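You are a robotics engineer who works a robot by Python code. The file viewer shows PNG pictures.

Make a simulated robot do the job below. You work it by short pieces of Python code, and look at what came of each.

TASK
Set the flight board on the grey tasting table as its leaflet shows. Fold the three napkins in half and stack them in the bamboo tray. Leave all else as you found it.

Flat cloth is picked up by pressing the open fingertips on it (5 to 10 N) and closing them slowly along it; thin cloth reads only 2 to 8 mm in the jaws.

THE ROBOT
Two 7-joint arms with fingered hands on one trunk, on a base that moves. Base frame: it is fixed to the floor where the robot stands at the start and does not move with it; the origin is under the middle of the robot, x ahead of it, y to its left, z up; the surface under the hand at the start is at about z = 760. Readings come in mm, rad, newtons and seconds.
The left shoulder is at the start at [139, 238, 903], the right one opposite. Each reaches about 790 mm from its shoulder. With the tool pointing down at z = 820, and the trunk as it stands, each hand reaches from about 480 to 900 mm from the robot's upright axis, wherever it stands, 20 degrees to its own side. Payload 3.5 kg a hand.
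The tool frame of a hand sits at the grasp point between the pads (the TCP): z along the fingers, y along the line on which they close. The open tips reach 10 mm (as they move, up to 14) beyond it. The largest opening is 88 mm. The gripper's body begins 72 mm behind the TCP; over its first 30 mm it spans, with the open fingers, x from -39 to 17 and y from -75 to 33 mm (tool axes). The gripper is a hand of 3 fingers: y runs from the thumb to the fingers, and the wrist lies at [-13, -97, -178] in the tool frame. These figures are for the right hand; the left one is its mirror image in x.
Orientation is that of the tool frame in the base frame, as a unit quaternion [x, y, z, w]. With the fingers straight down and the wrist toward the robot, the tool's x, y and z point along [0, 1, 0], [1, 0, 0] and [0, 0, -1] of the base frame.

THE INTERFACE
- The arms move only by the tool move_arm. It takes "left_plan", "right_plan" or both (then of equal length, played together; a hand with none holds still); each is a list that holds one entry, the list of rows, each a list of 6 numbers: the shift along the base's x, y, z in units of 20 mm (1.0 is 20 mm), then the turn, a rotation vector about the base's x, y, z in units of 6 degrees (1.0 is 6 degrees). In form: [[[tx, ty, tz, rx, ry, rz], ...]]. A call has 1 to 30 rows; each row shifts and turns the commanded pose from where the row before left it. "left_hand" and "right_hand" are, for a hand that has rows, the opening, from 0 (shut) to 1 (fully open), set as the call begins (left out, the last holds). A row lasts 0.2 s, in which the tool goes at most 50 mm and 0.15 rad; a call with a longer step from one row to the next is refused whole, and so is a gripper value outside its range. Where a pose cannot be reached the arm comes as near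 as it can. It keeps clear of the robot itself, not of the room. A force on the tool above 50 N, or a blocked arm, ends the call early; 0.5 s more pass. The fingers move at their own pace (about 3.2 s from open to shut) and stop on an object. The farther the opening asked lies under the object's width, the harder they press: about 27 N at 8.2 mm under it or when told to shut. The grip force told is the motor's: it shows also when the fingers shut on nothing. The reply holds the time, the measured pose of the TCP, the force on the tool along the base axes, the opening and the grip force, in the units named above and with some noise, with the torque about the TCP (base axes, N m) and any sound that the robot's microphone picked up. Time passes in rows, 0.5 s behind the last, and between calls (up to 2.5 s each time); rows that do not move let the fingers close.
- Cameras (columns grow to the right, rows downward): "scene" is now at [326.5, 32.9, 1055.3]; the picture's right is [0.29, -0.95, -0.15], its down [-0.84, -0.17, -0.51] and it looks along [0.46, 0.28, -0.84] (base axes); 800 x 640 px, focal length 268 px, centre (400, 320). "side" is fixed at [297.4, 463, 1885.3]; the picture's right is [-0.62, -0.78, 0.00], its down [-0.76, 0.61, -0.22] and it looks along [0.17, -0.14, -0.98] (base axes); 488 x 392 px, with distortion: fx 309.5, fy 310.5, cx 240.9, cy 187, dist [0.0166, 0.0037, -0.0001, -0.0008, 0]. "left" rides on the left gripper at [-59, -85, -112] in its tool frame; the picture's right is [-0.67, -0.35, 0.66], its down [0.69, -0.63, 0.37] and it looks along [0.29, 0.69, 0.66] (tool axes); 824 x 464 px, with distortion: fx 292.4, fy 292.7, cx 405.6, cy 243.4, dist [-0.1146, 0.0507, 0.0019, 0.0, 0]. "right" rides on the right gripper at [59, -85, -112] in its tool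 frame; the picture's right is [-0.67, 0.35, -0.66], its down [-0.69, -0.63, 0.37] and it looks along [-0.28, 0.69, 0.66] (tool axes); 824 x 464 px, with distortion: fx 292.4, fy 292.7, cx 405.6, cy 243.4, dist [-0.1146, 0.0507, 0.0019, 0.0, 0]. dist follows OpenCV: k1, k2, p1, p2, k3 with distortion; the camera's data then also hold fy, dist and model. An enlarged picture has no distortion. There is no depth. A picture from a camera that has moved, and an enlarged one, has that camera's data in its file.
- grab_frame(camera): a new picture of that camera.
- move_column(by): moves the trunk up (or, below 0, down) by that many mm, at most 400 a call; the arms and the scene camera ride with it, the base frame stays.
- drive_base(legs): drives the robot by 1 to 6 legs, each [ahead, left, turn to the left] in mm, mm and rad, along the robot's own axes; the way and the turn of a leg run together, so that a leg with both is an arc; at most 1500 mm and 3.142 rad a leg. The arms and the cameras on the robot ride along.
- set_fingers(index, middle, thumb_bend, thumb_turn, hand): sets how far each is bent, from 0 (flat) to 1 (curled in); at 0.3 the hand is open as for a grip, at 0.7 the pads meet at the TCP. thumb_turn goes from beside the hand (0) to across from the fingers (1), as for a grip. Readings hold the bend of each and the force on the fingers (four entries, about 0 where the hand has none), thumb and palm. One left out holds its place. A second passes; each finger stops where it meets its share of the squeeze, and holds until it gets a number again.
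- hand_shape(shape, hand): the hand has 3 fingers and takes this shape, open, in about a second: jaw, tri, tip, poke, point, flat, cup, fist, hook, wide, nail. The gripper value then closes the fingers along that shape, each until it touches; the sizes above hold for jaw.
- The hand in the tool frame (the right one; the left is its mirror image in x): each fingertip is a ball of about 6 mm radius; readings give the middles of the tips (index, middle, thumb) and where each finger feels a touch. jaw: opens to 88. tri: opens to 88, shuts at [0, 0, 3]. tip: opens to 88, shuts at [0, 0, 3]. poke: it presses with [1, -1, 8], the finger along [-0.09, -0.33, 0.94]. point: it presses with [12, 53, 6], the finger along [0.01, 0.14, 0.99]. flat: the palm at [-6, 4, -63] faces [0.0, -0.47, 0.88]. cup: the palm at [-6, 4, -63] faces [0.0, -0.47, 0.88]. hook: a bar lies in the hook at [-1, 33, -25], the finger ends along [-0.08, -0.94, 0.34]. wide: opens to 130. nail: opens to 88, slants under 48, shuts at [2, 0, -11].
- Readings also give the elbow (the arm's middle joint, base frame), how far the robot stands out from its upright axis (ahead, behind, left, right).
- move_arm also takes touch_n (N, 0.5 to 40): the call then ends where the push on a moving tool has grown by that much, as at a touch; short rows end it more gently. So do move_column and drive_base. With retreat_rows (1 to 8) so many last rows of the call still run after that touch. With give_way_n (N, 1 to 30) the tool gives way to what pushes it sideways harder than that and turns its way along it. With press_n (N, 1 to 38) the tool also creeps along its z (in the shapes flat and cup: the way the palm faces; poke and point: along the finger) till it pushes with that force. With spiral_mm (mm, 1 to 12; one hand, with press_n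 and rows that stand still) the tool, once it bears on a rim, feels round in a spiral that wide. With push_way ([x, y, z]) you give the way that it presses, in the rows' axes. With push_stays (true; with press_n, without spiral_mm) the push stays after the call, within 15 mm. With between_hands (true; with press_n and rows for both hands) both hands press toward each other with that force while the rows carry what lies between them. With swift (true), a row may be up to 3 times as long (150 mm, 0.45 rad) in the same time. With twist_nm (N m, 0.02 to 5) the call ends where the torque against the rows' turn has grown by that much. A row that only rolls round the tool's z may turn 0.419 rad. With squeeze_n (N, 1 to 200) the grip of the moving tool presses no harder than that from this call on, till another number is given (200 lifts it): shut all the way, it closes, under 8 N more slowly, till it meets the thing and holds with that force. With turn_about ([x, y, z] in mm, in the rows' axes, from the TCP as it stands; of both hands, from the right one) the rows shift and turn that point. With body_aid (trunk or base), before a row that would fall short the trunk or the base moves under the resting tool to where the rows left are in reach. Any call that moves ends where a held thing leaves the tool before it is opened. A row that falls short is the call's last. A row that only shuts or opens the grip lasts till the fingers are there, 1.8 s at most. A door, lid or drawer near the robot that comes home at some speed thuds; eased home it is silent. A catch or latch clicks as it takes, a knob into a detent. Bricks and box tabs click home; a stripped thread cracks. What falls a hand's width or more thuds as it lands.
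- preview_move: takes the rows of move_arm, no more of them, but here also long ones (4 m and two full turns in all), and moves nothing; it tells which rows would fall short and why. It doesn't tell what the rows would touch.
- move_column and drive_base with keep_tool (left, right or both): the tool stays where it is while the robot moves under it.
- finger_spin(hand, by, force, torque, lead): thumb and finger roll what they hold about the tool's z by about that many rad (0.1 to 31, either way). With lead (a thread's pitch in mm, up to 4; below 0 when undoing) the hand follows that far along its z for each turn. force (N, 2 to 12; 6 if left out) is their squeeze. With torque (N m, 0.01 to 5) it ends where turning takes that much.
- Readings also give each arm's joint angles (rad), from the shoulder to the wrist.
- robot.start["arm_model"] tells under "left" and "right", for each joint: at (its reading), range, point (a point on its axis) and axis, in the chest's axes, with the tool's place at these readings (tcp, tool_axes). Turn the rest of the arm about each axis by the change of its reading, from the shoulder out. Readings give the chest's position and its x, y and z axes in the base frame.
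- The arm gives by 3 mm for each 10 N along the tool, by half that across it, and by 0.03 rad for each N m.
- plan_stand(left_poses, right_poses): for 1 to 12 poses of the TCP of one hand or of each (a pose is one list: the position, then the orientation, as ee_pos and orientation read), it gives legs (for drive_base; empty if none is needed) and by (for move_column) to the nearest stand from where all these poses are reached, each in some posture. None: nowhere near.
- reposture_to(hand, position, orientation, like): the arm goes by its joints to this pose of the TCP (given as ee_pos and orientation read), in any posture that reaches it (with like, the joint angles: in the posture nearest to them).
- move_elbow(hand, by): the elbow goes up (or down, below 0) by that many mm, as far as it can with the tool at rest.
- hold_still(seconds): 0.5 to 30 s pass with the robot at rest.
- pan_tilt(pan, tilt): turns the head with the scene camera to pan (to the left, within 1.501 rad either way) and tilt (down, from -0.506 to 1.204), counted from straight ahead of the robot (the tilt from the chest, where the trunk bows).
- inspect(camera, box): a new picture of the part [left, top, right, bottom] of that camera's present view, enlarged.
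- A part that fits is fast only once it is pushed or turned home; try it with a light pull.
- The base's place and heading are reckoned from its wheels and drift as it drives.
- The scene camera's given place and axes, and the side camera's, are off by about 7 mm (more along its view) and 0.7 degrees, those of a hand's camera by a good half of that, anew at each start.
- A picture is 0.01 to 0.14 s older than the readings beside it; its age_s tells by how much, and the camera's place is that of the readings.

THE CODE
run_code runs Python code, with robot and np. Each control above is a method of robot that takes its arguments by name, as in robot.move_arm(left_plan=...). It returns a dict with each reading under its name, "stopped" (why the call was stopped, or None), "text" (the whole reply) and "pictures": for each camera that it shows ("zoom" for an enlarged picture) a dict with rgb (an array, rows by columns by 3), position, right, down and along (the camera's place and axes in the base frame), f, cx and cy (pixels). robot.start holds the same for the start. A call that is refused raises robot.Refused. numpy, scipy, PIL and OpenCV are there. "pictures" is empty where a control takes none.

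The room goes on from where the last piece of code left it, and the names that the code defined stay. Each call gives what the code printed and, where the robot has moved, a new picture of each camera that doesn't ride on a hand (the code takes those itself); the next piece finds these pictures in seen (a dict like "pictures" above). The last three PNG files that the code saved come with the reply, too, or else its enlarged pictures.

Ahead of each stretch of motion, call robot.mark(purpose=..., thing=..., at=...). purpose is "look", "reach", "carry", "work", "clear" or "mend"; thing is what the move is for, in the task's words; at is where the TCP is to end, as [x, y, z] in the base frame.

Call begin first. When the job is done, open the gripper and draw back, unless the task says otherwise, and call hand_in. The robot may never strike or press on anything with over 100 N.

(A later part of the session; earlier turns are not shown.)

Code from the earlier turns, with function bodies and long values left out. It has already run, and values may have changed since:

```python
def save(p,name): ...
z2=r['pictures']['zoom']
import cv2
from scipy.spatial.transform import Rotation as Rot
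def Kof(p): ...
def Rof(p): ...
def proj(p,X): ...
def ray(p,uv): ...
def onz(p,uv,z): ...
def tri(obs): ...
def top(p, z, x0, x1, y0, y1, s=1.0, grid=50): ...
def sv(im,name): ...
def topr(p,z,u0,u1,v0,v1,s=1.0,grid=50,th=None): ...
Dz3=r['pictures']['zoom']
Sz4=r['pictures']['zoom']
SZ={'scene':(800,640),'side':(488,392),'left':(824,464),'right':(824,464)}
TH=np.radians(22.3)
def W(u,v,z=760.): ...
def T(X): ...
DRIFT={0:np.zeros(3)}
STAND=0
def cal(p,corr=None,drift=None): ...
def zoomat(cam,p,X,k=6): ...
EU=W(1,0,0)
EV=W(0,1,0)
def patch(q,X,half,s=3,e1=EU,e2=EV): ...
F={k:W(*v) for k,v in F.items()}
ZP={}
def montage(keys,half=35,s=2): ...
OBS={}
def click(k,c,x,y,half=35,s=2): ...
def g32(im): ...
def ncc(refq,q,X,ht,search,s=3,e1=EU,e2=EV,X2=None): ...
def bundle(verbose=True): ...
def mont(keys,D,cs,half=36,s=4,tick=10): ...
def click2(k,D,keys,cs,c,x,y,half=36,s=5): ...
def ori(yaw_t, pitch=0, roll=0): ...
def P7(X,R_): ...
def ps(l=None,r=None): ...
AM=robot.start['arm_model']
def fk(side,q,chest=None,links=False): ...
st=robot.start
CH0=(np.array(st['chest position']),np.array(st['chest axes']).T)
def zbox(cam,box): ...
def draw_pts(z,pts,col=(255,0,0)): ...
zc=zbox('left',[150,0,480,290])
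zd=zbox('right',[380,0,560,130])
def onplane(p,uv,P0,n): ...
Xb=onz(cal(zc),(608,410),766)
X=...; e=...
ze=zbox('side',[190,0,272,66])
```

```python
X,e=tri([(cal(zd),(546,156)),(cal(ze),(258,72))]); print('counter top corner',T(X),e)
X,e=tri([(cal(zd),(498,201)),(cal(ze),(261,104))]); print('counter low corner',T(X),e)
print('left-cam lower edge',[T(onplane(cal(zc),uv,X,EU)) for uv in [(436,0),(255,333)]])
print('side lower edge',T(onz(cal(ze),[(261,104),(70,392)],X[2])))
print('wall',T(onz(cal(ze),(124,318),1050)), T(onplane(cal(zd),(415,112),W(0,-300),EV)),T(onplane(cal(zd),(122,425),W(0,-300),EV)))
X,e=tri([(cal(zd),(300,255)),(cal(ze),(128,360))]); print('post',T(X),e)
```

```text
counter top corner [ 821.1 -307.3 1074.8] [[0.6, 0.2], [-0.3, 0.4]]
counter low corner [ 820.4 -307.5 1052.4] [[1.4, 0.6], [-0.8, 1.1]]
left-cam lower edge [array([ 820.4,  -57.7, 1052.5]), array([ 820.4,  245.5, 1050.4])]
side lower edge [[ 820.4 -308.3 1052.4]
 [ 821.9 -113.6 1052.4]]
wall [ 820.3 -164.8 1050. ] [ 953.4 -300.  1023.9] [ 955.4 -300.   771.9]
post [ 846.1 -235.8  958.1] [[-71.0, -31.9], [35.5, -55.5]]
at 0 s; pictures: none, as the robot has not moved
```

```python
# ---------- frames ----------
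def Rzw(a): return Rot.from_euler('z',a)
def o2w(X,R_=None):
    d=DRIFT[STAND]; Xw=Rzw(d[2]).apply(X)+[d[0],d[1],0]
    return Xw if R_ is None else (Xw,Rzw(d[2])*R_)
def w2o(X,R_=None):
    d=DRIFT[STAND]; Xo=Rzw(-d[2]).apply(np.asarray(X)-[d[0],d[1],0])
    return Xo if R_ is None else (Xo,Rzw(-d[2])*R_)
# ---------- fast FK/IK ----------
def rodr(a,t):
    K=np.array([[0,-a[2],a[1]],[a[2],0,-a[0]],[-a[1],a[0],0]]); return np.eye(3)+np.sin(t)*K+(1-np.cos(t))*K@K
AMn={s:dict(ax=np.array([np.array(a)/np.linalg.norm(a) for a in AM[s]['axis']]),pt=np.array(AM[s]['point']),at=np.array(AM[s]['at']),
   tcp=np.array(AM[s]['tcp']),Rt=Rot.from_matrix(np.array(AM[s]['tool_axes']).T).as_matrix(),rg=np.array(AM[s]['range'])) for s in AM}
def fkj(s,q,ch):
    m=AMn[s]; Rm=ch[1].copy(); t=ch[0].copy(); P=np.zeros((7,3)); A=np.zeros((7,3))
    for i in range(7):
        p=m['pt'][i]; P[i]=Rm@p+t; A[i]=Rm@m['ax'][i]
        Ri=rodr(m['ax'][i],q[i]-m['at'][i]); t=t+Rm@(p-Ri@p); Rm=Rm@Ri
    X=Rm@m['tcp']+t
    J=np.vstack([np.cross(A,X-P).T,A.T*200])
    return X,Rm@m['Rt'],P,J
for s in AM:   # put the model's TCP on the told one
    X,Rt,P,J=fkj(s,np.array(st[s+'_joint angles']),CH0); AMn[s]['tcp']=AMn[s]['tcp']+CH0[1].T@(np.array(st[s+'_ee_pos'])-X)
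def ik(s,X,R_,q0,ch,it=60,pull=0.0):
    q=np.array(q0,float); rg=AMn[s]['rg']; Rm=R_.as_matrix(); mid=rg.mean(1); half=(rg[:,1]-rg[:,0])/2
    for k in range(it):
        x,r,P,J=fkj(s,q,ch); e=np.r_[X-x,200*Rot.from_matrix(Rm@r.T).as_rotvec()]
        if np.linalg.norm(e)<0.2 and (k>8 or pull==0): break
        e=e*min(1,60/np.linalg.norm(e))
        free=np.ones(7)
        for _ in range(3):
            Jf=J*free; Ji=Jf.T@np.linalg.inv(Jf@Jf.T+25*np.eye(6))
            dq=Ji@e+pull*free*((np.eye(7)-Ji@Jf)@(-((q-mid)/half)**5))
            bad=((q+dq<rg[:,0]+.02)&(dq<0)|(q+dq>rg[:,1]-.02)&(dq>0))&(free>0)
            if not bad.any(): break
            free[bad]=0
        q=np.clip(q+dq,rg[:,0]+.02,rg[:,1]-.02)
    x,r,P,J=fkj(s,q,ch); e=np.r_[X-x,200*Rot.from_matrix(Rm@r.T).as_rotvec()]
    return q,np.linalg.norm(e),P
def chest_at(u,v,hd_deg,ch=CH0):
    Rz=Rzw(TH+np.radians(hd_deg)).as_matrix(); return (W(u,v,0)+Rz@(ch[0]-[-1.8,-0.9,0]),Rz@ch[1])
def follow(s,poses,q0,ch,ch_start=None,pull=0.05):
    q=np.array(q0); out=[]
    x,r,_,_=fkj(s,q,ch); R0_=Rot.from_matrix(r)
    for name,X,R_ in poses:
        rv=(R_*R0_.inv()).as_rotvec(); n=int(max(np.linalg.norm(X-x)/40,np.linalg.norm(rv)/.15))+1; em=0
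        for i in range(1,n+1):
            q,e,P=ik(s,x+(X-x)*i/n,Rot.from_rotvec(rv*i/n)*R0_,q,ch,it=25,pull=pull); em=max(em,e)
        mg=np.minimum(q-AMn[s]['rg'][:,0],AMn[s]['rg'][:,1]-q)
        print(f'{name:6s} err {e:5.1f} max {em:5.1f} q',np.round(q,2).tolist(),'margin j%d %.2f'%(mg.argmin()+1,mg.min()),'elbow',T(P[3]))
        x,R0_=X,R_
    return q
up=lambda h:np.array([0,0,float(h)])
qL=np.array(st['left_joint angles']); qR=np.array(st['right_joint angles'])
print('K'); q1=follow('left',[('ky+',F['ky']+up(40),ori(-90)),('ky',F['ky']+up(-12),ori(-90)),('ky+',F['ky']+up(60),ori(-90)),('mid',W(500,100,900),ori(0))],qL,chest_at(-50,-100,0.5))
print('M'); chM=chest_at(95,-110,0.5)
follow('left',[('sy',F['sy']+up(65),ori(0)),('jy',F['jy']+up(-12),ori(15)),('ry',F['ry']+up(55),ori(0))],q1,chM)
q2=follow('right',[('kb+',F['kb']+up(20),ori(16.7)),('kb',F['kb']+up(-12),ori(16.7)),('sb',F['sb']+up(65),ori(0)),('kg',F['kg']+up(-12),ori(14.2)),('sg',F['sg']+up(65),ori(0)),('jb',F['jb']+up(-12),ori(0)),('rb',F['rb']+up(55),ori(0)),('jg',F['jg']+up(-12),ori(80)),('rg',F['rg']+up(55),ori(10))],qR,chM)
o=robot.preview_move(left_plan=[[[0,-2,0,0,0,-3]]]); print(o.keys(),o['text'])
```

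```text
K
ky+    err   0.0 max   0.0 q [-0.4, 2.15, 1.4, 2.26, 2.76, -1.17, -0.18] margin j5 0.11 elbow [ 216.6  383.7 1027.8]
ky     err   0.0 max   0.0 q [-0.49, 2.14, 1.31, 2.35, 2.58, -1.0, -0.25] margin j4 0.17 elbow [ 221.4  385.8 1018.8]
ky+    err   0.0 max   0.0 q [-0.38, 2.15, 1.43, 2.22, 2.81, -1.24, -0.15] margin j5 0.05 elbow [ 216.3  381.7 1031.5]
mid    err   0.0 max   0.0 q [-0.14, 2.33, 1.11, 2.03, 2.09, -1.46, 1.56] margin j2 0.23 elbow [ 231.1  344.7 1071.1]
M
sy     err   0.0 max   0.0 q [-0.68, 2.53, 1.44, 1.58, 1.88, -1.36, 1.32] margin j2 0.04 elbow [ 453.3  297.5 1025.8]
jy     err 101.6 max 101.6 q [-0.68, 2.53, 1.44, 1.51, 1.79, -1.36, 1.52] margin j2 0.04 elbow [ 453.3  297.5 1025.8]
ry     err  27.7 max  78.3 q [-0.68, 2.53, 1.44, 1.74, 1.76, -1.26, 1.48] margin j2 0.04 elbow [ 453.3  297.5 1025.8]
kb+    err   0.0 max   0.0 q [1.84, 1.16, -0.81, 1.06, 1.85, -1.55, 0.47] margin j5 1.01 elbow [ 516.9 -522.   926.2]
kb     err   0.0 max   0.0 q [1.76, 1.17, -0.8, 1.11, 1.81, -1.47, 0.46] margin j5 1.05 elbow [ 512.8 -528.5  909.9]
sb     err   0.0 max   0.0 q [2.15, 0.88, -1.15, 1.62, 1.78, -1.9, 1.81] margin j1 0.82 elbow [ 558.9 -426.7  970.8]
kg     err   0.0 max   0.0 q [1.88, 1.0, -0.95, 1.32, 1.66, -1.53, 0.95] margin j1 1.09 elbow [ 544.5 -479.5  915. ]
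sg     err   0.0 max   0.0 q [2.26, 0.5, -1.2, 1.28, 1.73, -1.92, 1.87] margin j1 0.71 elbow [ 569.4 -307.9  976.9]
jb     err   0.0 max   0.0 q [2.03, 0.76, -1.12, 1.27, 1.56, -1.68, 1.48] margin j1 0.94 elbow [ 571.6 -401.3  930.3]
rb     err   0.0 max   0.0 q [2.06, 1.07, -1.11, 1.77, 1.78, -1.86, 1.75] margin j4 0.74 elbow [ 537.  -482.3  962.4]
jg     err   0.0 max   0.0 q [1.38, 1.94, -0.57, 2.49, 2.56, -1.07, -0.16] margin j4 0.03 elbow [ 326.9 -623.2  994. ]
rg     err   0.0 max   0.0 q [2.17, 0.75, -1.18, 1.56, 1.73, -1.79, 1.68] margin j1 0.80 elbow [ 568.5 -388.3  968.7]
dict_keys(['stopped', 'text', 'every row is in reach', 'left fingertips at the last pose, as now bent (base frame)', 'pictures']) every row is in reach
left fingertips at the last pose, as now bent (base frame): [[437.0, 306.0, 997.0], [442.0, 319.0, 996.0], [344.0, 342.0, 998.0]]
at 0 s; pictures: scene, side
```

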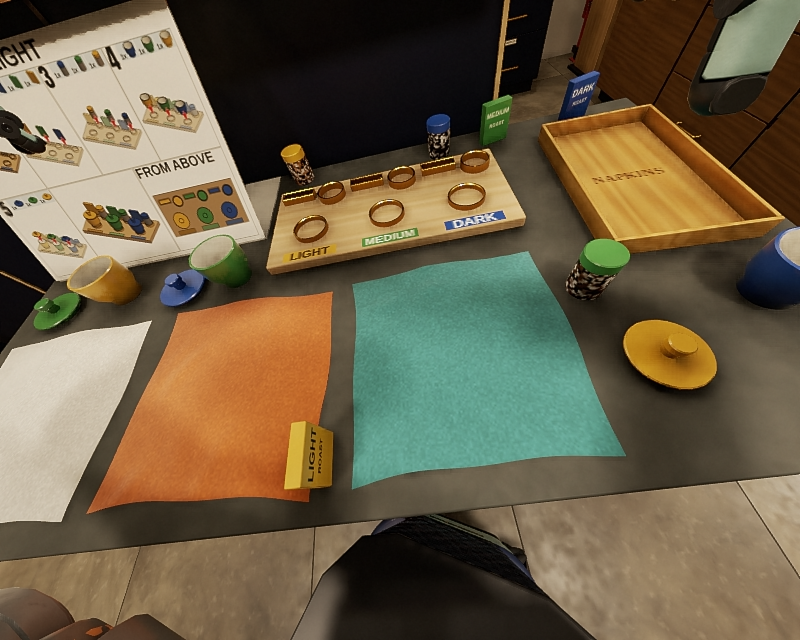

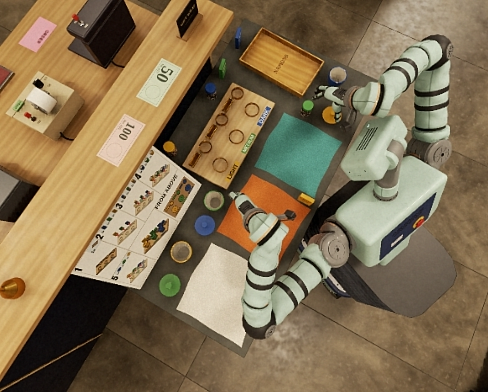

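```python
print(fkj('left',qR,CH0)[0],fkj('right',qR,CH0)[0], fkj('left',qR,CH0)[1].round(2).tolist())
chK=chest_at(-50,-100,0.5)
seed=[1.38,1.94,-0.57,2.49,2.56,-1.07,-0.16]
for h,yw in [(90,-90),(60,-90)]:
    q,e,P=ik('left',F['ky']+up(h),ori(yw),seed,chK,200,0.05); print(e,np.round(q,2).tolist(),T(P[3]),T(P[5]))
q1=follow('left',[('ky',F['ky']+up(-12),ori(-90)),('ky+',F['ky']+up(60),ori(-90)),('mid',W(500,100,900),ori(0))],q,chK)
follow('left',[('sy',F['sy']+up(65),ori(0)),('jy',F['jy']+up(-12),ori(15)),('ry',F['ry']+up(55),ori(0))],q1,chM)
# joint-space path from the start posture
for t in np.linspace(0,1,9):
    x,r,P,_=fkj('left',qL+(q-qL)*t,chK); print(round(t,2),T(x),'elbow',T(P[3]),'wrist',T(P[5]))
```

```text
[ 475.6   16.9 1014.3] [ 475.7  -14.4 1015.1] [[-0.0, 1.0, 0.0], [1.0, 0.0, -0.0], [-0.0, 0.0, -1.0]]
0.0055651587840955035 [1.81, 1.45, -0.47, 2.27, 2.77, -1.64, 0.38] [298.6 377.9 958.8] [ 353.8  132.  1096.8]
0.004733861774545026 [1.72, 1.48, -0.48, 2.34, 2.69, -1.55, 0.31] [289.4 386.1 949.1] [ 353.8  132.  1066.8]
ky     err   0.0 max   0.0 q [1.46, 1.48, -0.46, 2.46, 2.45, -1.4, 0.21] margin j4 0.05 elbow [278.2 397.3 914.5]
ky+    err   0.0 max   0.0 q [1.7, 1.47, -0.46, 2.34, 2.69, -1.56, 0.32] margin j4 0.17 elbow [291.3 385.3 946.5]
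mid    err   0.0 max   0.0 q [2.13, 1.48, -0.99, 2.18, 2.11, -1.95, 1.83] margin j4 0.33 elbow [297.4 367.1 997.7]
sy     err   0.0 max   0.0 q [1.98, 1.26, -1.03, 1.77, 1.8, -1.76, 1.5] margin j4 0.75 elbow [495.3 322.1 958.1]
jy     err   0.0 max   0.0 q [1.97, 0.99, -1.11, 1.3, 1.57, -1.7, 1.52] margin j1 1.00 elbow [542.1 258.9 932.3]
ry     err   0.0 max   0.0 q [2.04, 1.13, -1.1, 1.79, 1.78, -1.82, 1.68] margin j4 0.72 elbow [520.6 288.1 961.6]
0.0 [341.5 271.5 997.5] elbow [ 77.2 429.1 992.5] wrist [ 239.5  282.1 1178.4]
0.12 [344.  263.8 970.2] elbow [ 82.5 436.8 962.8] wrist [ 247.9  297.  1151.6]
0.25 [351.1 246.  945.1] elbow [ 98.4 442.  934.2] wrist [ 263.5  304.  1124.5]
0.38 [360.1 218.  924.6] elbow [124.1 443.4 910.3] wrist [ 284.8  299.8 1100.3]
0.5 [367.7 181.6 910.1] elbow [157.4 440.3 894.7] wrist [ 308.7  283.1 1081.7]
0.62 [370.5 140.1 901.1] elbow [195.  432.4 890.1] wrist [ 330.9  254.5 1070.2]
0.75 [366.7  98.  895.8] elbow [232.5 420.  897.9] wrist [ 347.3  216.7 1065.4]
0.88 [356.5  60.1 891.4] elbow [265.4 404.  918.1] wrist [ 355.1  174.1 1065.3]
1.0 [342.4  30.6 885.6] elbow [289.4 386.1 949.1] wrist [ 353.8  132.  1066.8]
at 0 s; pictures: none, as the robot has not moved
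```

```python
LAST=dict(st)
def brief(r,hands=('left','right')):
    global LAST
    LAST=r
    print('t',r.get('time'),'stopped:',r.get('stopped'), {k:r[k] for k in r if 'sound' in k or 'heard' in k})
    for h in hands:
        X,R_=o2w(np.array(r[h+'_ee_pos']),Rot.from_quat(r[h+'_orientation']))
        M=(Rzw(-TH)*R_).as_matrix()
        print(' ',h,T(X),'yaw %.1f'%np.degrees(np.arctan2(M[1,1],M[0,1])),'z',np.round(M[:,2],3).tolist(),'F',T(r[h+'_force']),'w',r[h+'_gripper_width'],'gf',r[h+'_grip_force'],'ff',r[h+'_finger forces'],'q',np.round(r[h+'_joint angles'],2).tolist())
def basepose():
    x,y,h=LAST['robot x, y, heading']; X=o2w(np.array([x,y,0.])); return X,h+DRIFT[STAND][2]
def leg_to(u,v,hd_deg):
    X,h=basepose(); th=TH+np.radians(hd_deg)-h
    D=Rzw(-h).apply(W(u,v,0)-X)
    w=Rzw(-th/2).apply(D)*(1 if abs(th)<1e-6 else (th/2)/np.sin(th/2))
    return [float(w[0]),float(w[1]),float(th)]
def newstand():
    global STAND
    DRIFT[STAND+1]=DRIFT[STAND].copy(); STAND+=1
leg=leg_to(-75,-110,0.5); print(leg)
robot.mark(purpose='reach',thing='LIGHT roast card',at=[float(a) for a in F['ky']+up(-12)])
r=robot.drive_base(legs=[leg]); newstand(); brief(r); print(r['text']); print(T(basepose()[0]),np.degrees(basepose()[1]-TH))
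```

```text
[-51.12235292285536, -122.53701599298483, 0.39993506945470714]
t 2.2 stopped: None {}
  left [313.6 259.4 997.4] yaw 0.7 z [-0.003, -0.002, -1.0] F [-0.   1.3 -1.1] w 87.6 gf 0.1 ff [0.1, 0.0, 0.0, 0.0, 0.0, 0.0] q [-0.9, 1.64, 2.34, 2.09, 2.66, -2.13, 1.38]
  right [ 401.8 -120.9 1014.4] yaw 0.5 z [-0.003, 0.001, -1.0] F [ 0.8  0.3 -0.3] w 87.6 gf 0.1 ff [0.0, 0.0, 0.0, 0.0, 0.0, 0.0] q [2.72, 0.92, -1.19, 1.86, 2.55, -2.29, 2.38]
time: 2.2
left_ee_pos: [191.7, 359.0, 997.4]
left_orientation: [0.552, 0.834, -0.002, 0.0]
left_force: [-0.5, 1.2, -1.1]
left_ft_torque: [-0.25, -0.29, -0.04]
left_gripper_width: 87.6
left_grip_force: 0.1
left_shape: jaw
left_bend: [0.3, 0.3, 0.3, 0.97]
left_finger forces: [0.1, 0.0, 0.0, 0.0, 0.0, 0.0]
left_fingertips: [[-5.4, 49.0, 1.8], [8.8, 50.1, 2.6], [0.2, -50.7, 1.1]]
left_joint angles: [-0.901, 1.641, 2.335, 2.091, 2.656, -2.126, 1.381]
left_elbow: [-113.0, 403.0, 992.0]
right_ee_pos: [417.6, 40.6, 1014.4]
right_orientation: [0.553, 0.833, -0.001, -0.001]
right_force: [0.6, 0.6, -0.3]
right_ft_torque: [-0.06, 0.01, -0.05]
right_gripper_width: 87.6
right_grip_force: 0.1
right_shape: jaw
right_bend: [0.3, 0.3, 0.3, 0.97]
right_finger forces: [0.0, 0.0, 0.0, 0.0, 0.0, 0.0]
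right_fingertips: [[4.9, 49.1, 2.4], [-9.5, 49.6, 3.5], [0.7, -50.5, 1.5]]
right_joint angles: [2.723, 0.92, -1.189, 1.861, 2.55, -2.29, 2.381]
right_elbow: [452.0, -260.0, 1115.0]
trunk travel left (down, up): [-18.0, 436.0]
robot x, y, heading: [-25.3, -134.7, 0.405]
stands out: [540.0, 250.0, 600.0, 360.0]
chest position: [82.2, -85.4, 906.7]
chest axes: [[0.8072, 0.3428, -0.4806], [-0.3917, 0.9201, -0.0014], [0.4417, 0.1894, 0.8769]]
head pan, tilt: [0.332, 0.548]
[ -74.5 -115.     0. ] 0.9047907027983426
at 2 s; pictures: scene, side
```

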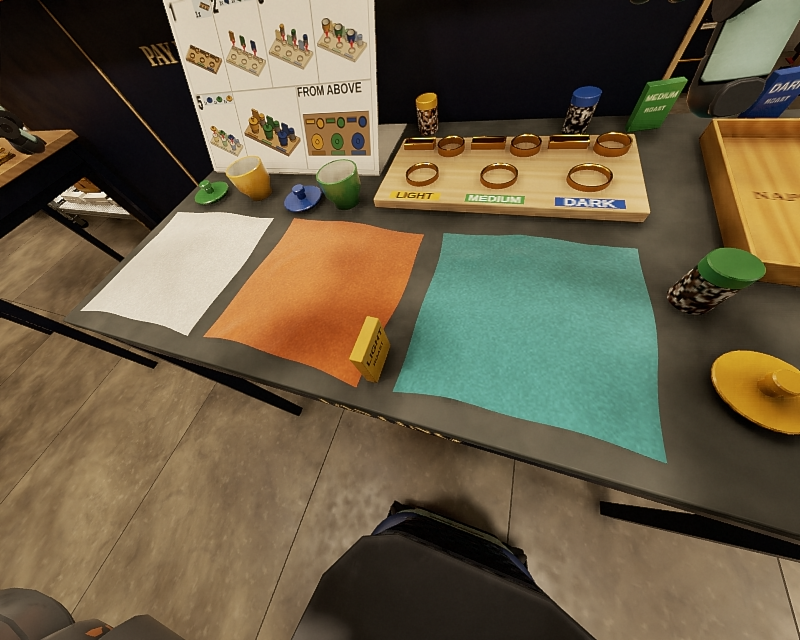

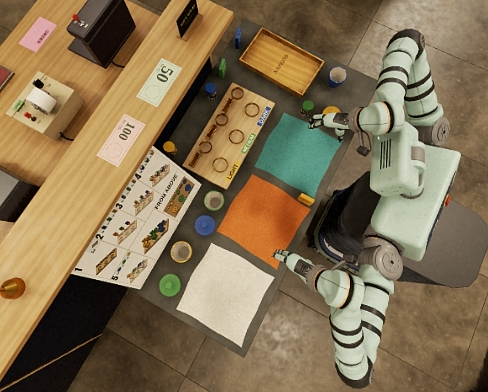

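```python
REF={k:ZP[k,'scene'] for k in F if (k,'scene') in ZP}
HT={'light':14,'medium':14,'dark':14,'tray':14}
PID=[0]
def frame(cam):
    p=robot.grab_frame(camera=cam)['pictures'][cam]; p['cam']=cam; p['stand']=STAND; return p
def observe(cam,keys,search=15,minsc=0.85,k=4,show=None):
    p=frame(cam); PID[0]+=1; out=[]; ims=[]
    for key in keys:
        z=zoomat(cam,p,F[key],k)
        if z is None: continue
        ht=HT.get(key,9 if key[1]=='_' else 14)
        uv,sc,P=ncc(cal(REF[key]),cal(z),F[key],ht,search)
        w,h=SZ[cam]; ok=sc>minsc and 10<uv[0]<w-10 and 10<uv[1]<h-10
        out.append(f"{key} {sc:.2f} {np.round(T(P-F[key])[:2],1).tolist()}"+('' if ok else ' X'))
        if ok: OBS[key,f'{cam}{PID[0]}']=(z,uv)
    print(cam,'; '.join(out)); return p
flat=['light','medium','dark','tray','t_fl','t_fr','t_nl','t_nr','o_fl','o_fr','o_nr','w_fr']
S1=observe('scene',flat); L1=observe('left',flat); R1=observe('right',flat)
save(zbox('scene',[330,380,480,480]),'a.png'); save(L1,'b.png')
```

```text
scene light 0.98 [-1.7, 2.2]; medium 0.98 [-1.3, 2.3]; dark 0.99 [-0.9, 2.3]; tray 0.45 [-0.1, 3.0] X; t_fl 0.99 [-1.3, 2.0]; t_fr 0.99 [-0.6, 2.1]; t_nl 0.97 [-1.4, 1.0]; t_nr 0.98 [-0.6, 1.2]; o_fl 0.99 [-2.3, 2.2]; o_fr 0.99 [-1.5, 2.0]; o_nr 0.99 [-1.5, 1.3]; w_fr 1.00 [-2.3, 2.0]
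left light 0.97 [-1.4, 2.2]; medium 0.97 [-1.2, 2.0]; t_fl 0.98 [-1.3, 2.0]; o_fl 0.99 [-2.2, 2.5]; o_fr 0.99 [-1.7, 2.0]; o_nr 0.99 [-1.9, 1.0]; w_fr 1.00 [-2.3, 1.6]
right light 0.98 [-1.0, 2.6]; medium 0.98 [-0.7, 2.4]; dark 0.98 [-0.3, 2.2]; tray 0.24 [-4.7, -3.4] X; t_fl 0.99 [-0.9, 2.3]; t_fr 0.99 [-0.2, 1.9]; t_nl 0.96 [-1.3, 1.5]; o_fl 0.99 [-1.7, 2.8]; o_fr 1.00 [-1.1, 2.3]
at 2 s; pictures: a.png, b.png
```

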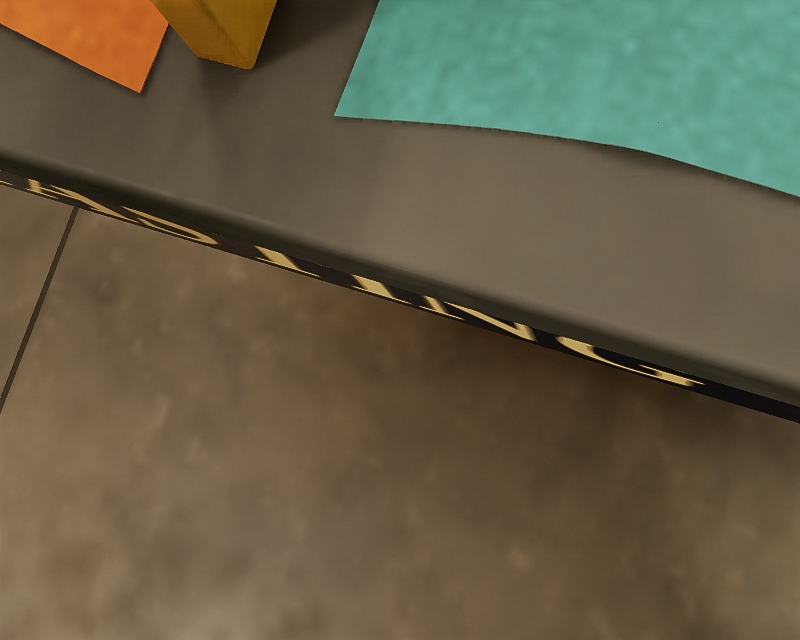

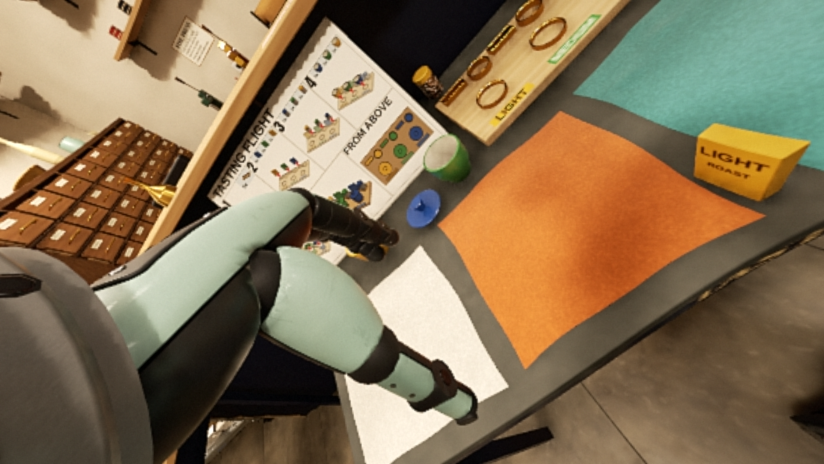

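```python
bundle()
for k in ['light','ky','sy','sb','kb']: print(k,T(F[k]))
zf=zbox('left',[640,200,824,330]); save(zf,'a.png')
zg=zbox('scene',[160,0,400,190]); save(zg,'b.png')
zh=zbox('scene',[330,380,480,480])
zi=zbox('left',[190,10,460,270]); save(zi,'c.png')
```

```text
side [0.15, 0.15, -0.17] [ 4.4 -0.  -1.3]
scene [0.32, 0.44, 0.0] [-1.9  3.8  0.7]
left [0.01, -0.09, -0.15] [-1.  -1.2  4.8]
right [-0.14, -0.2, 0.19] [ 0.1  0.  -2. ]
stand 1 [1.3 0.4] -0.2
rms 0.23 []
light [624.   74.  781.3]
ky [342.3  30.7 825.7]
sy [768.3  94.6 791.7]
sb [ 770.5 -155.5  791.7]
kb [ 873.9 -425.5  825.7]
at 2 s; pictures: a.png, b.png, c.png
```

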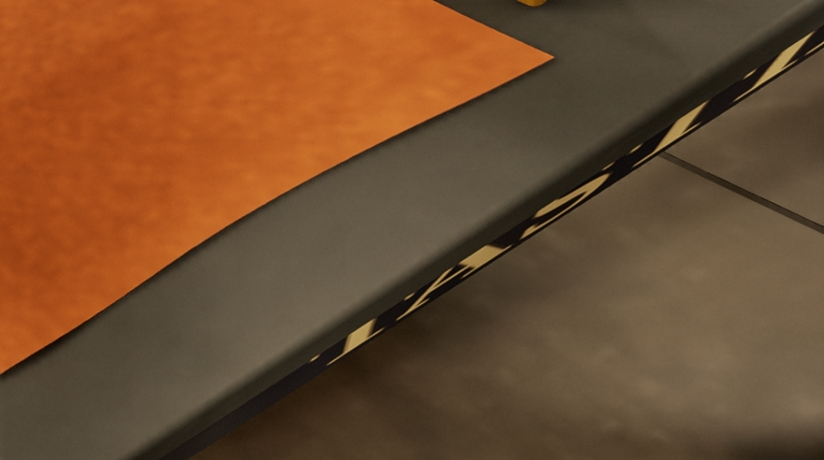

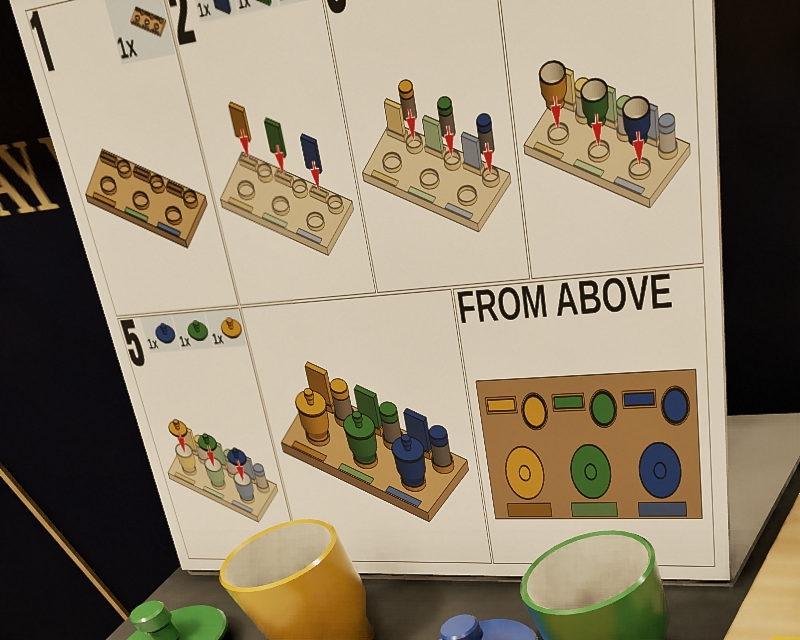

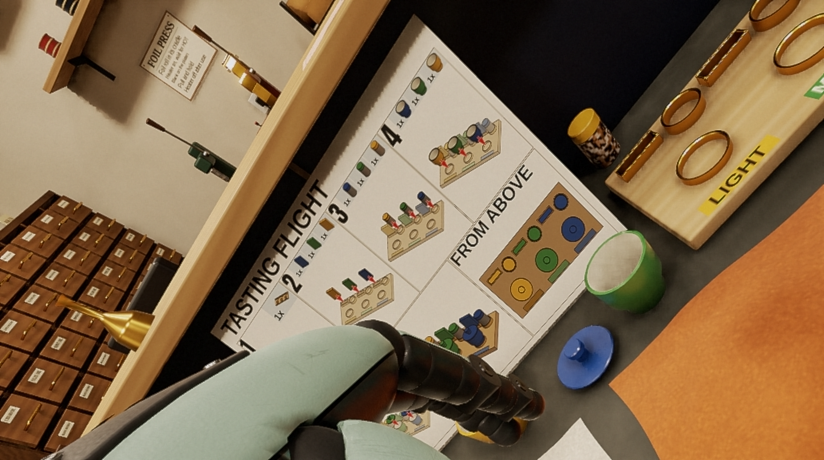

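```python
for a,b in [((668,143),(305,277)),((762,82),(390,299))]:
    X,e=tri([(cal(zf),a),(cal(zh),b)]); print(T(X),e)
print(T(onplane(cal(zf),(600,193),X,EU)),T(onplane(cal(zh),(400,305),X,EU)))
# skirt front edge from the two scene views (robot frame)
zj=zbox('scene',[330,480,580,640]); save(zj,'a.png')
```

```text
[290.4  19.3 682.8] [[2.3, 1.1], [0.5, -1.9]]
[290.8  -3.4 684.9] [[0.4, 0.2], [0.1, -0.3]]
[290.8  34.9 673.3] [290.8  -5.  678.4]
at 2 s; pictures: a.png
```

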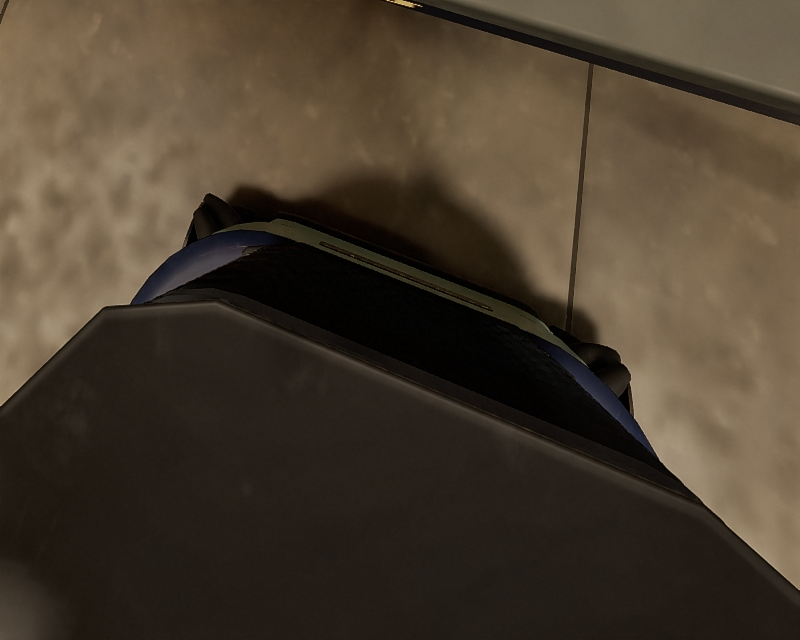

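```python
zk=zbox('side',[295,160,420,280]); im=np.clip((zk['rgb']/255.)**0.55*255,0,255).astype(np.uint8)
for uv,col in [((218,302),(255,0,0)),((703,507),(0,255,0)),((104,307),(0,255,255))]:
    for z in range(400,801,100):
        u=proj(cal(zk),onz(cal(zj),uv,z)); cv2.circle(im,(int(u[0]),int(u[1])),2,col,-1); cv2.putText(im,str(z//100),(int(u[0])+3,int(u[1])),0,0.35,col,1)
sv(cv2.resize(im,None,fx=2,fy=2,interpolation=cv2.INTER_CUBIC),'a.png')
```

```text
at 2 s; pictures: a.png
```

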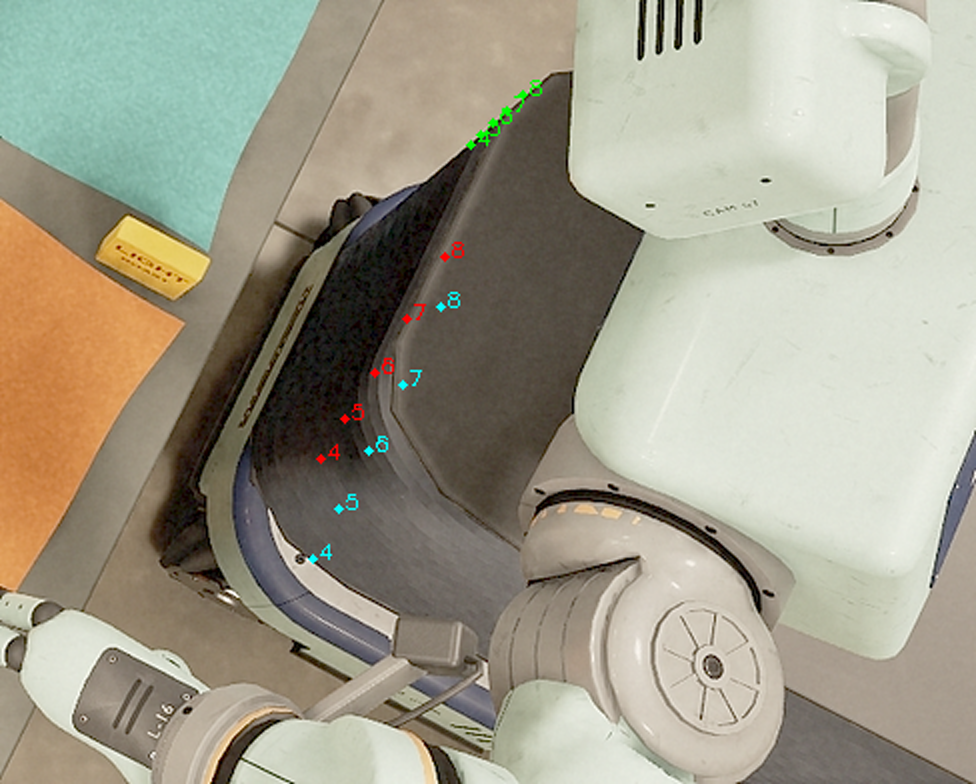

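```python
def chest_now():
    X,R_=o2w(np.array(LAST['chest position']),Rot.from_matrix(np.array(LAST['chest axes']).T)); return X,R_.as_matrix()
def cur(h):
    return o2w(np.array(LAST[h+'_ee_pos']),Rot.from_quat(LAST[h+'_orientation']))
def mark(purpose,thing,Xw): robot.mark(purpose=purpose,thing=thing,at=[float(a) for a in w2o(Xw)])
# path through waypoints: rounded corners, smooth speed
def path(X0,R0_,wps,vmax=40.,wmax=0.135,acc=14.,rnd=25.,vend=0.):
    P=[np.array(X0)]+[np.array(w[0],float) for w in wps]; Rs=[R0_]+[w[1] for w in wps]
    rv=[np.zeros(3)]
    pts=[];rots=[]
    for i in range(len(P)-1):
        d=(Rs[i+1]*Rs[i].inv()).as_rotvec(); L=max(np.linalg.norm(P[i+1]-P[i]),np.linalg.norm(d)*vmax/wmax,1e-6); n=max(int(np.ceil(L/0.5)),1)
        t=np.arange(n)/n
        pts.append(P[i]+t[:,None]*(P[i+1]-P[i])); rots.append((Rot.from_rotvec(t[:,None]*d)*Rs[i]).as_quat().reshape(-1,4))
    pts=np.vstack(pts+[P[-1][None]]); q=np.vstack(rots+[Rs[-1].as_quat()[None]])
    for i in range(1,len(q)):
        if q[i]@q[i-1]<0: q[i]=-q[i]
    k=int(rnd/0.5); k=min(k,len(pts)-1)
    if k>1 and len(wps)>1:
        def sm(A):
            B=np.vstack([2*A[0]-A[k:0:-1],A,2*A[-1]-A[-2:-k-2:-1]]); w=np.hanning(2*k+1); w/=w.sum()
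            return np.stack([np.convolve(B[:,j],w,'valid') for j in range(A.shape[1])],1)
        pts=sm(pts); q=sm(q)
    R_=Rot.from_quat(q)
    ds=np.maximum(np.linalg.norm(np.diff(pts,axis=0),axis=1),(R_[1:]*R_[:-1].inv()).magnitude()*vmax/wmax)+1e-9
    s=np.r_[0,np.cumsum(ds)]
    v=np.minimum(vmax,np.minimum(np.sqrt(2*acc*(s[:-1]+ds/2)),np.sqrt(vend**2+2*acc*(s[-1]-s[:-1]-ds/2))))
    tt=np.r_[0,np.cumsum(ds/v)]
    return tt,pts,q
def sample(pth,n):
    tt,pts,q=pth; ts=np.linspace(0,tt[-1],n+1)
    return np.stack([np.interp(ts,tt,pts[:,j]) for j in range(3)],1),Rot.from_quat(np.stack([np.interp(ts,tt,q[:,j]) for j in range(4)],1))
def torows(Xs,Rs):
    Rz=Rzw(-DRIFT[STAND][2]); d=Rz.apply(np.diff(Xs,axis=0))/20; w=Rz.apply((Rs[1:]*Rs[:-1].inv()).as_rotvec())/np.radians(6)
    return np.c_[d,w].tolist()
CMD={}
def plan(moves,nmin=1,pad=0,**kw):
    ps_={h:path(*(CMD.get(h) or cur(h)),w,**kw) for h,w in moves.items()}
    n=max(nmin,max(int(np.ceil(p[0][-1])) for p in ps_.values()))
    sm={h:sample(p,n) for h,p in ps_.items()}
    return {h:torows(*sm[h])+[[0.]*6]*pad for h in sm},sm
def prev(moves,**kw):
    rows,sm=plan(moves,**kw); o=robot.preview_move(**{h+'_plan':[rows[h]] for h in rows}); print(len(next(iter(rows.values()))),'rows:',o['text'].split('\n')[0] if 'every row' in o['text'] else o['text']); return sm
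def go(moves,grip=None,opts=None,quiet=False,**kw):
    rows,sm=plan(moves,**kw); n=len(next(iter(rows.values())))
    for i in range(0,n,30):
        a={h+'_plan':[rows[h][i:i+30]] for h in rows}
        for h,g in (grip or {}).items(): a[h+'_hand']=float(g)
        r=robot.move_arm(**a,**(opts or {}))
        if r['stopped']: break
    for h in moves:
        CMD[h]=None if (r['stopped'] or (opts and any(k in opts for k in('press_n','give_way_n','spiral_mm')))) else (np.array(moves[h][-1][0],float),moves[h][-1][1])
    brief(r,tuple(moves)); 
    extra=[l for l in r['text'].split('\n') if not l.startswith(('left_','right_','time','trunk tr','robot x','stands out','chest ','head pan'))]
    if extra: print('  >>',extra)
    return r
def repost(h,X,R_,like=None):
    Xo,Ro=w2o(X,R_); kw=dict(like=[float(a) for a in like]) if like is not None else {}
    r=robot.reposture_to(hand=h,position=[float(a) for a in Xo],orientation=[float(a) for a in Ro.as_quat()],**kw); CMD[h]=None; brief(r,(h,)); return r
Xk=F['ky']+up(55); Rk=ori(-89.8)
q,e,P=ik('left',Xk,Rk,[1.72,1.48,-0.48,2.34,2.69,-1.55,0.31],chest_now(),100,0.05); print(np.round(q,2).tolist(),e)
mark('reach','LIGHT roast card',F['ky']+up(-12))
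r=repost('left',Xk,Rk,q)
```

```text
[1.66, 1.49, -0.47, 2.27, 2.69, -1.59, 0.22] 0.004845446252187618
t 6.6 stopped: None {}
  left [342.   30.7 880.6] yaw -89.8 z [0.0, 0.0, -1.0] F [ 0.1  0.3 -0.8] w 87.6 gf 0.1 ff [0.1, 0.0, 0.0, 0.0, 0.1, 0.0] q [1.68, 1.48, -0.48, 2.28, 2.68, -1.58, 0.24]
at 7 s; pictures: scene, side
```

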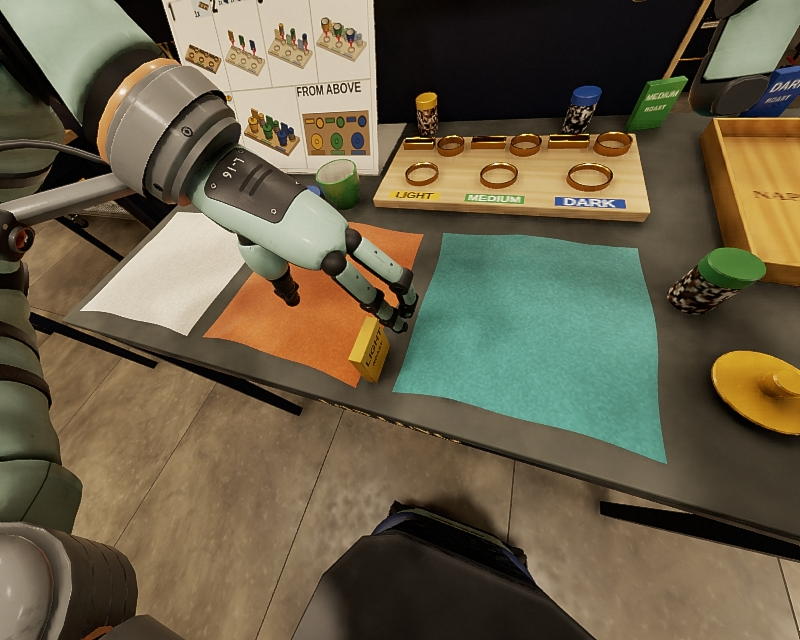

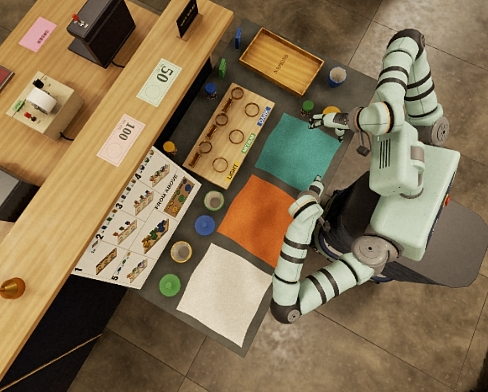

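```python
HT['ky']=30
L2=observe('left',flat,search=8,k=3)
bundle()
def tips(h):
    X,R_=cur(h); return X+R_.apply(np.array(LAST[h+'_fingertips']))
def boxpts(Xtop,yaw,dims=(13.5,50,65)):
    Rz=Rzw(TH+np.radians(yaw)); return np.array([Xtop+Rz.apply([a*dims[0]/2,b*dims[1]/2,-c*dims[2]]) for c in(0,1) for a,b in((1,1),(1,-1),(-1,-1),(-1,1))])
def overlay(z,lines=(),balls=(),gam=1.0):
    im=np.ascontiguousarray(np.clip((z['rgb']/255.)**gam*255,0,255)).astype(np.uint8).copy(); q=cal(z)
    for L,col in lines:
        u=proj(q,L)
        if abs(u).max()<20000: cv2.polylines(im,[np.round(u*16).astype(np.int32)],False,col,1,cv2.LINE_AA,4)
    for P,rad in balls:
        u=proj(q,P); d=(P-q['position'])@q['along']
        if abs(u).max()<20000: cv2.circle(im,(int(u[0]*16),int(u[1]*16)),int(16*rad*q['f']/d),(255,0,0),1,cv2.LINE_AA,4)
    return im
def boxlines(B,col=(255,0,255)): return [(B[[0,1,2,3,0]],col),(B[[4,5,6,7,4]],col)]+[(B[[i,i+4]],col) for i in range(4)]
def circ(X,r,R_=None):
    a=np.linspace(0,2*np.pi,65); c=np.c_[r*np.cos(a),r*np.sin(a),0*a]
    return X+(c if R_ is None else R_.apply(c))
B=boxpts(F['ky'],-89.8); bl=[(p,6) for p in tips('left')]
S2=frame('scene')
sv(overlay(zoomat('scene',S2,F['ky']+up(25)+20*EV,3.5),boxlines(B),bl),'a.png')
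sv(overlay(zoomat('left',L2,F['ky']+up(15),1.6),boxlines(B),bl),'b.png')
print(T(F['ky']))
```

```text
left medium 0.97 [2.5, -2.0]; dark 0.14 [7.0, 4.4] X; tray 0.29 [-8.0, -8.0] X; t_fl 0.97 [2.3, -1.8]; t_fr 0.17 [-4.1, 7.4] X; t_nl 0.93 [1.6, -2.1]; t_nr 0.95 [1.7, -1.7]; o_fr 0.60 [1.3, -5.7] X; o_nr 0.99 [1.6, -1.9]
side [0.13, 0.12, -0.15] [ 5.8 -0.6  1.1]
scene [0.33, 0.43, 0.02] [-1.2  3.7 -0. ]
left [0.0, -0.1, -0.12] [-0.1 -2.4  4.1]
right [-0.14, -0.2, 0.21] [ 0.8  0.7 -2.1]
stand 1 [1.  0.5] -0.21
rms 0.22 []
[341.8  29.5 826.9]
at 7 s; pictures: a.png, b.png
```

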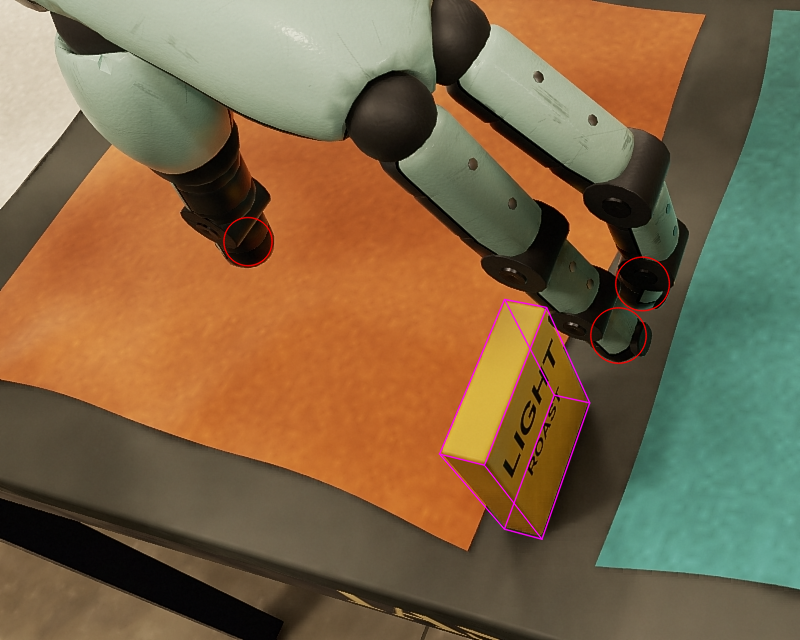

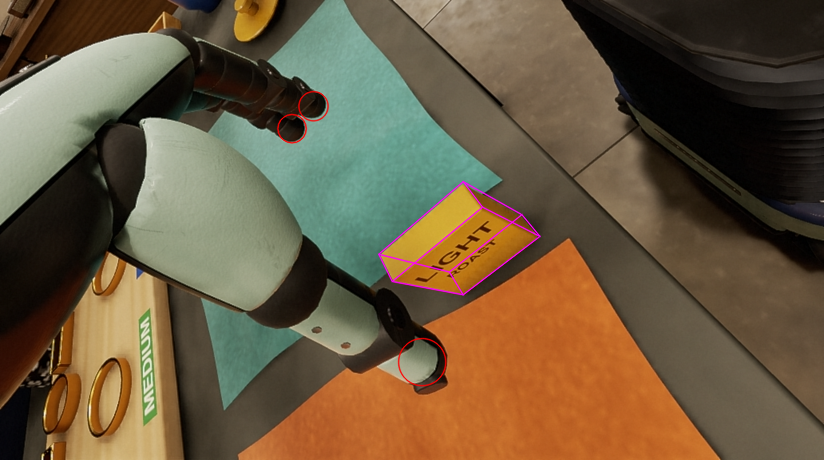

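```python
GD=13.
Xg=F['ky']-up(GD)
r=go({'left':[(Xg,Rk)]},grip={'left':0.33},vmax=14,acc=6,pad=2)
def close(h,sq,n=2,val=0.0):
    r=robot.move_arm(**{h+'_plan':[[[0.]*6]*n],h+'_hand':val,'squeeze_n':sq}); brief(r,(h,)); return r
r=close('left',14)
print(r['left_fingertips'])
```

```text
t 8.7 stopped: None {}
  left [342.4  29.6 814. ] yaw -89.8 z [0.0, 0.0, -1.0] F [0.2 0.4 1.5] w 30.9 gf 0.1 ff [0.1, 0.0, 0.0, 0.0, 0.0, 0.0] q [1.45, 1.48, -0.48, 2.39, 2.46, -1.43, 0.15]
  >> ["left joints allow a turn about the tool's z of: [0.698, -0.349]"]
t 10.8 stopped: None {}
  left [342.5  29.7 814. ] yaw -89.8 z [0.0, 0.0, -1.0] F [0.2 0.4 1.5] w 8.0 gf 13.9 ff [8.6, 3.9, 0.0, 0.0, 12.4, 0.1] q [1.45, 1.48, -0.48, 2.39, 2.46, -1.43, 0.15]
[[-4.6, 7.7, 2.8], [9.4, 8.6, 2.6], [0.0, -13.3, 2.0]]
at 11 s; pictures: scene, side
```

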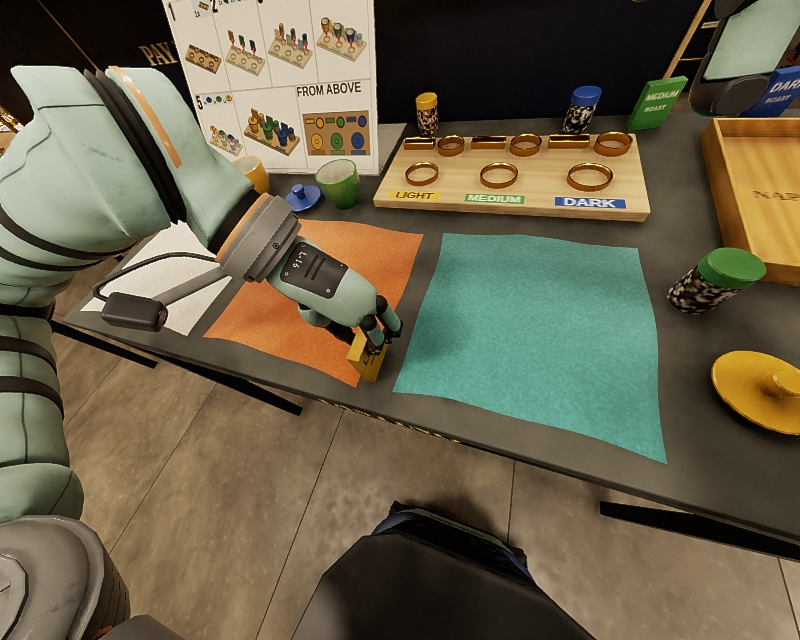

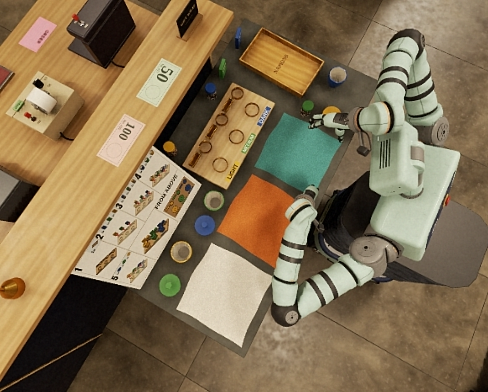

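```python
L3=frame('left'); S3=frame('scene'); bl=[(p,6) for p in tips('left')]
sv(overlay(zoomat('scene',S3,F['ky']-up(20),6),boxlines(B),bl,0.8),'a.png')
sv(overlay(zoomat('left',L3,F['ky']-up(25),2),boxlines(B),bl,0.8),'b.png')
print([l for l in LAST['text'].split('\n') if 'touch' in l or 'bend' in l])
```

```text
['left_bend: [0.68, 0.68, 0.63, 1.0]', 'left_touch: [[-5.0, 3.7, 3.3], [11.1, 4.3, 2.6], [-0.4, -10.3, 0.7]]', 'right_bend: [0.3, 0.3, 0.3, 0.97]']
at 11 s; pictures: a.png, b.png
```

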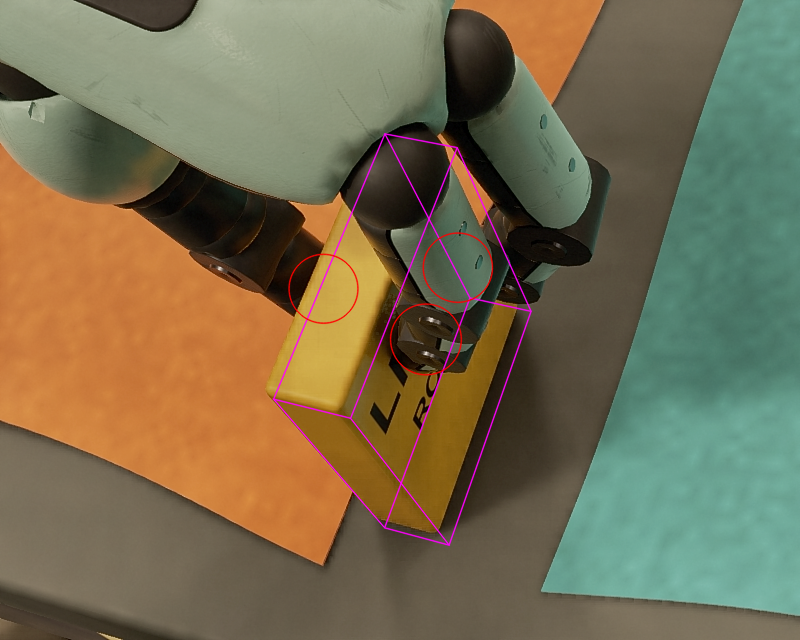

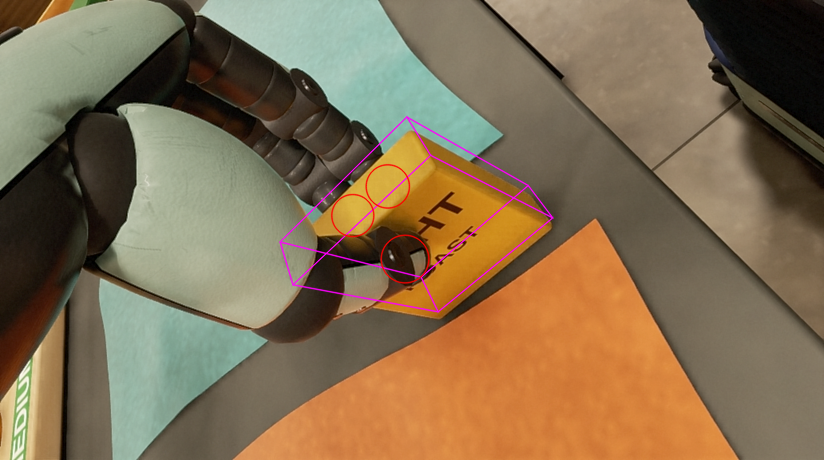

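```python
BY=0.5  # board yaw in table frame
Xb,_=basepose(); du=20-T(Xb)[0]
Xh=F['sy']+up(82)
mv={'left':[(Xg+up(62),Rk),(W(470,70,890),ori(-40)),(Xh-du*EU,ori(BY))]}
prev(mv)
mark('carry','LIGHT roast card',F['sy']+up(42))
r=go(mv)
if not r['stopped']:
    r=robot.drive_base(legs=[[float(du),0,0]]); newstand(); CMD.clear(); brief(r); print(T(basepose()[0]),np.degrees(basepose()[1]-TH))
```

```text
16 rows: every row is in reach
t 14.4 stopped: None {}
  left [673.6  93.  875.3] yaw 0.5 z [-0.001, 0.002, -1.0] F [-0.8 -0.6 -0.9] w 8.8 gf 14.4 ff [9.2, 4.2, 0.0, 0.0, 13.4, 0.1] q [2.02, 1.06, -0.99, 1.36, 1.73, -1.75, 1.27]
  >> ["left joints allow a turn about the tool's z of: [1.396, -1.396]"]
t 16.2 stopped: None {}
  left [765.7  95.6 876.3] yaw 0.3 z [-0.001, 0.002, -1.0] F [ 1.4  0.5 -1.4] w 8.7 gf 13.6 ff [9.1, 4.2, 0.0, 0.0, 13.2, 0.0] q [2.02, 1.06, -0.98, 1.36, 1.73, -1.75, 1.27]
  right [ 494.8 -120.9 1015.3] yaw 0.5 z [-0.003, 0.001, -1.0] F [ 1.4  2.  -0.2] w 87.6 gf 0.0 ff [0.0, 0.1, 0.1, 0.0, 0.0, 0.0] q [2.73, 0.92, -1.19, 1.86, 2.55, -2.29, 2.38]
[  20. -114.    0.] 0.6946822891363863
at 16 s; pictures: scene, side
```

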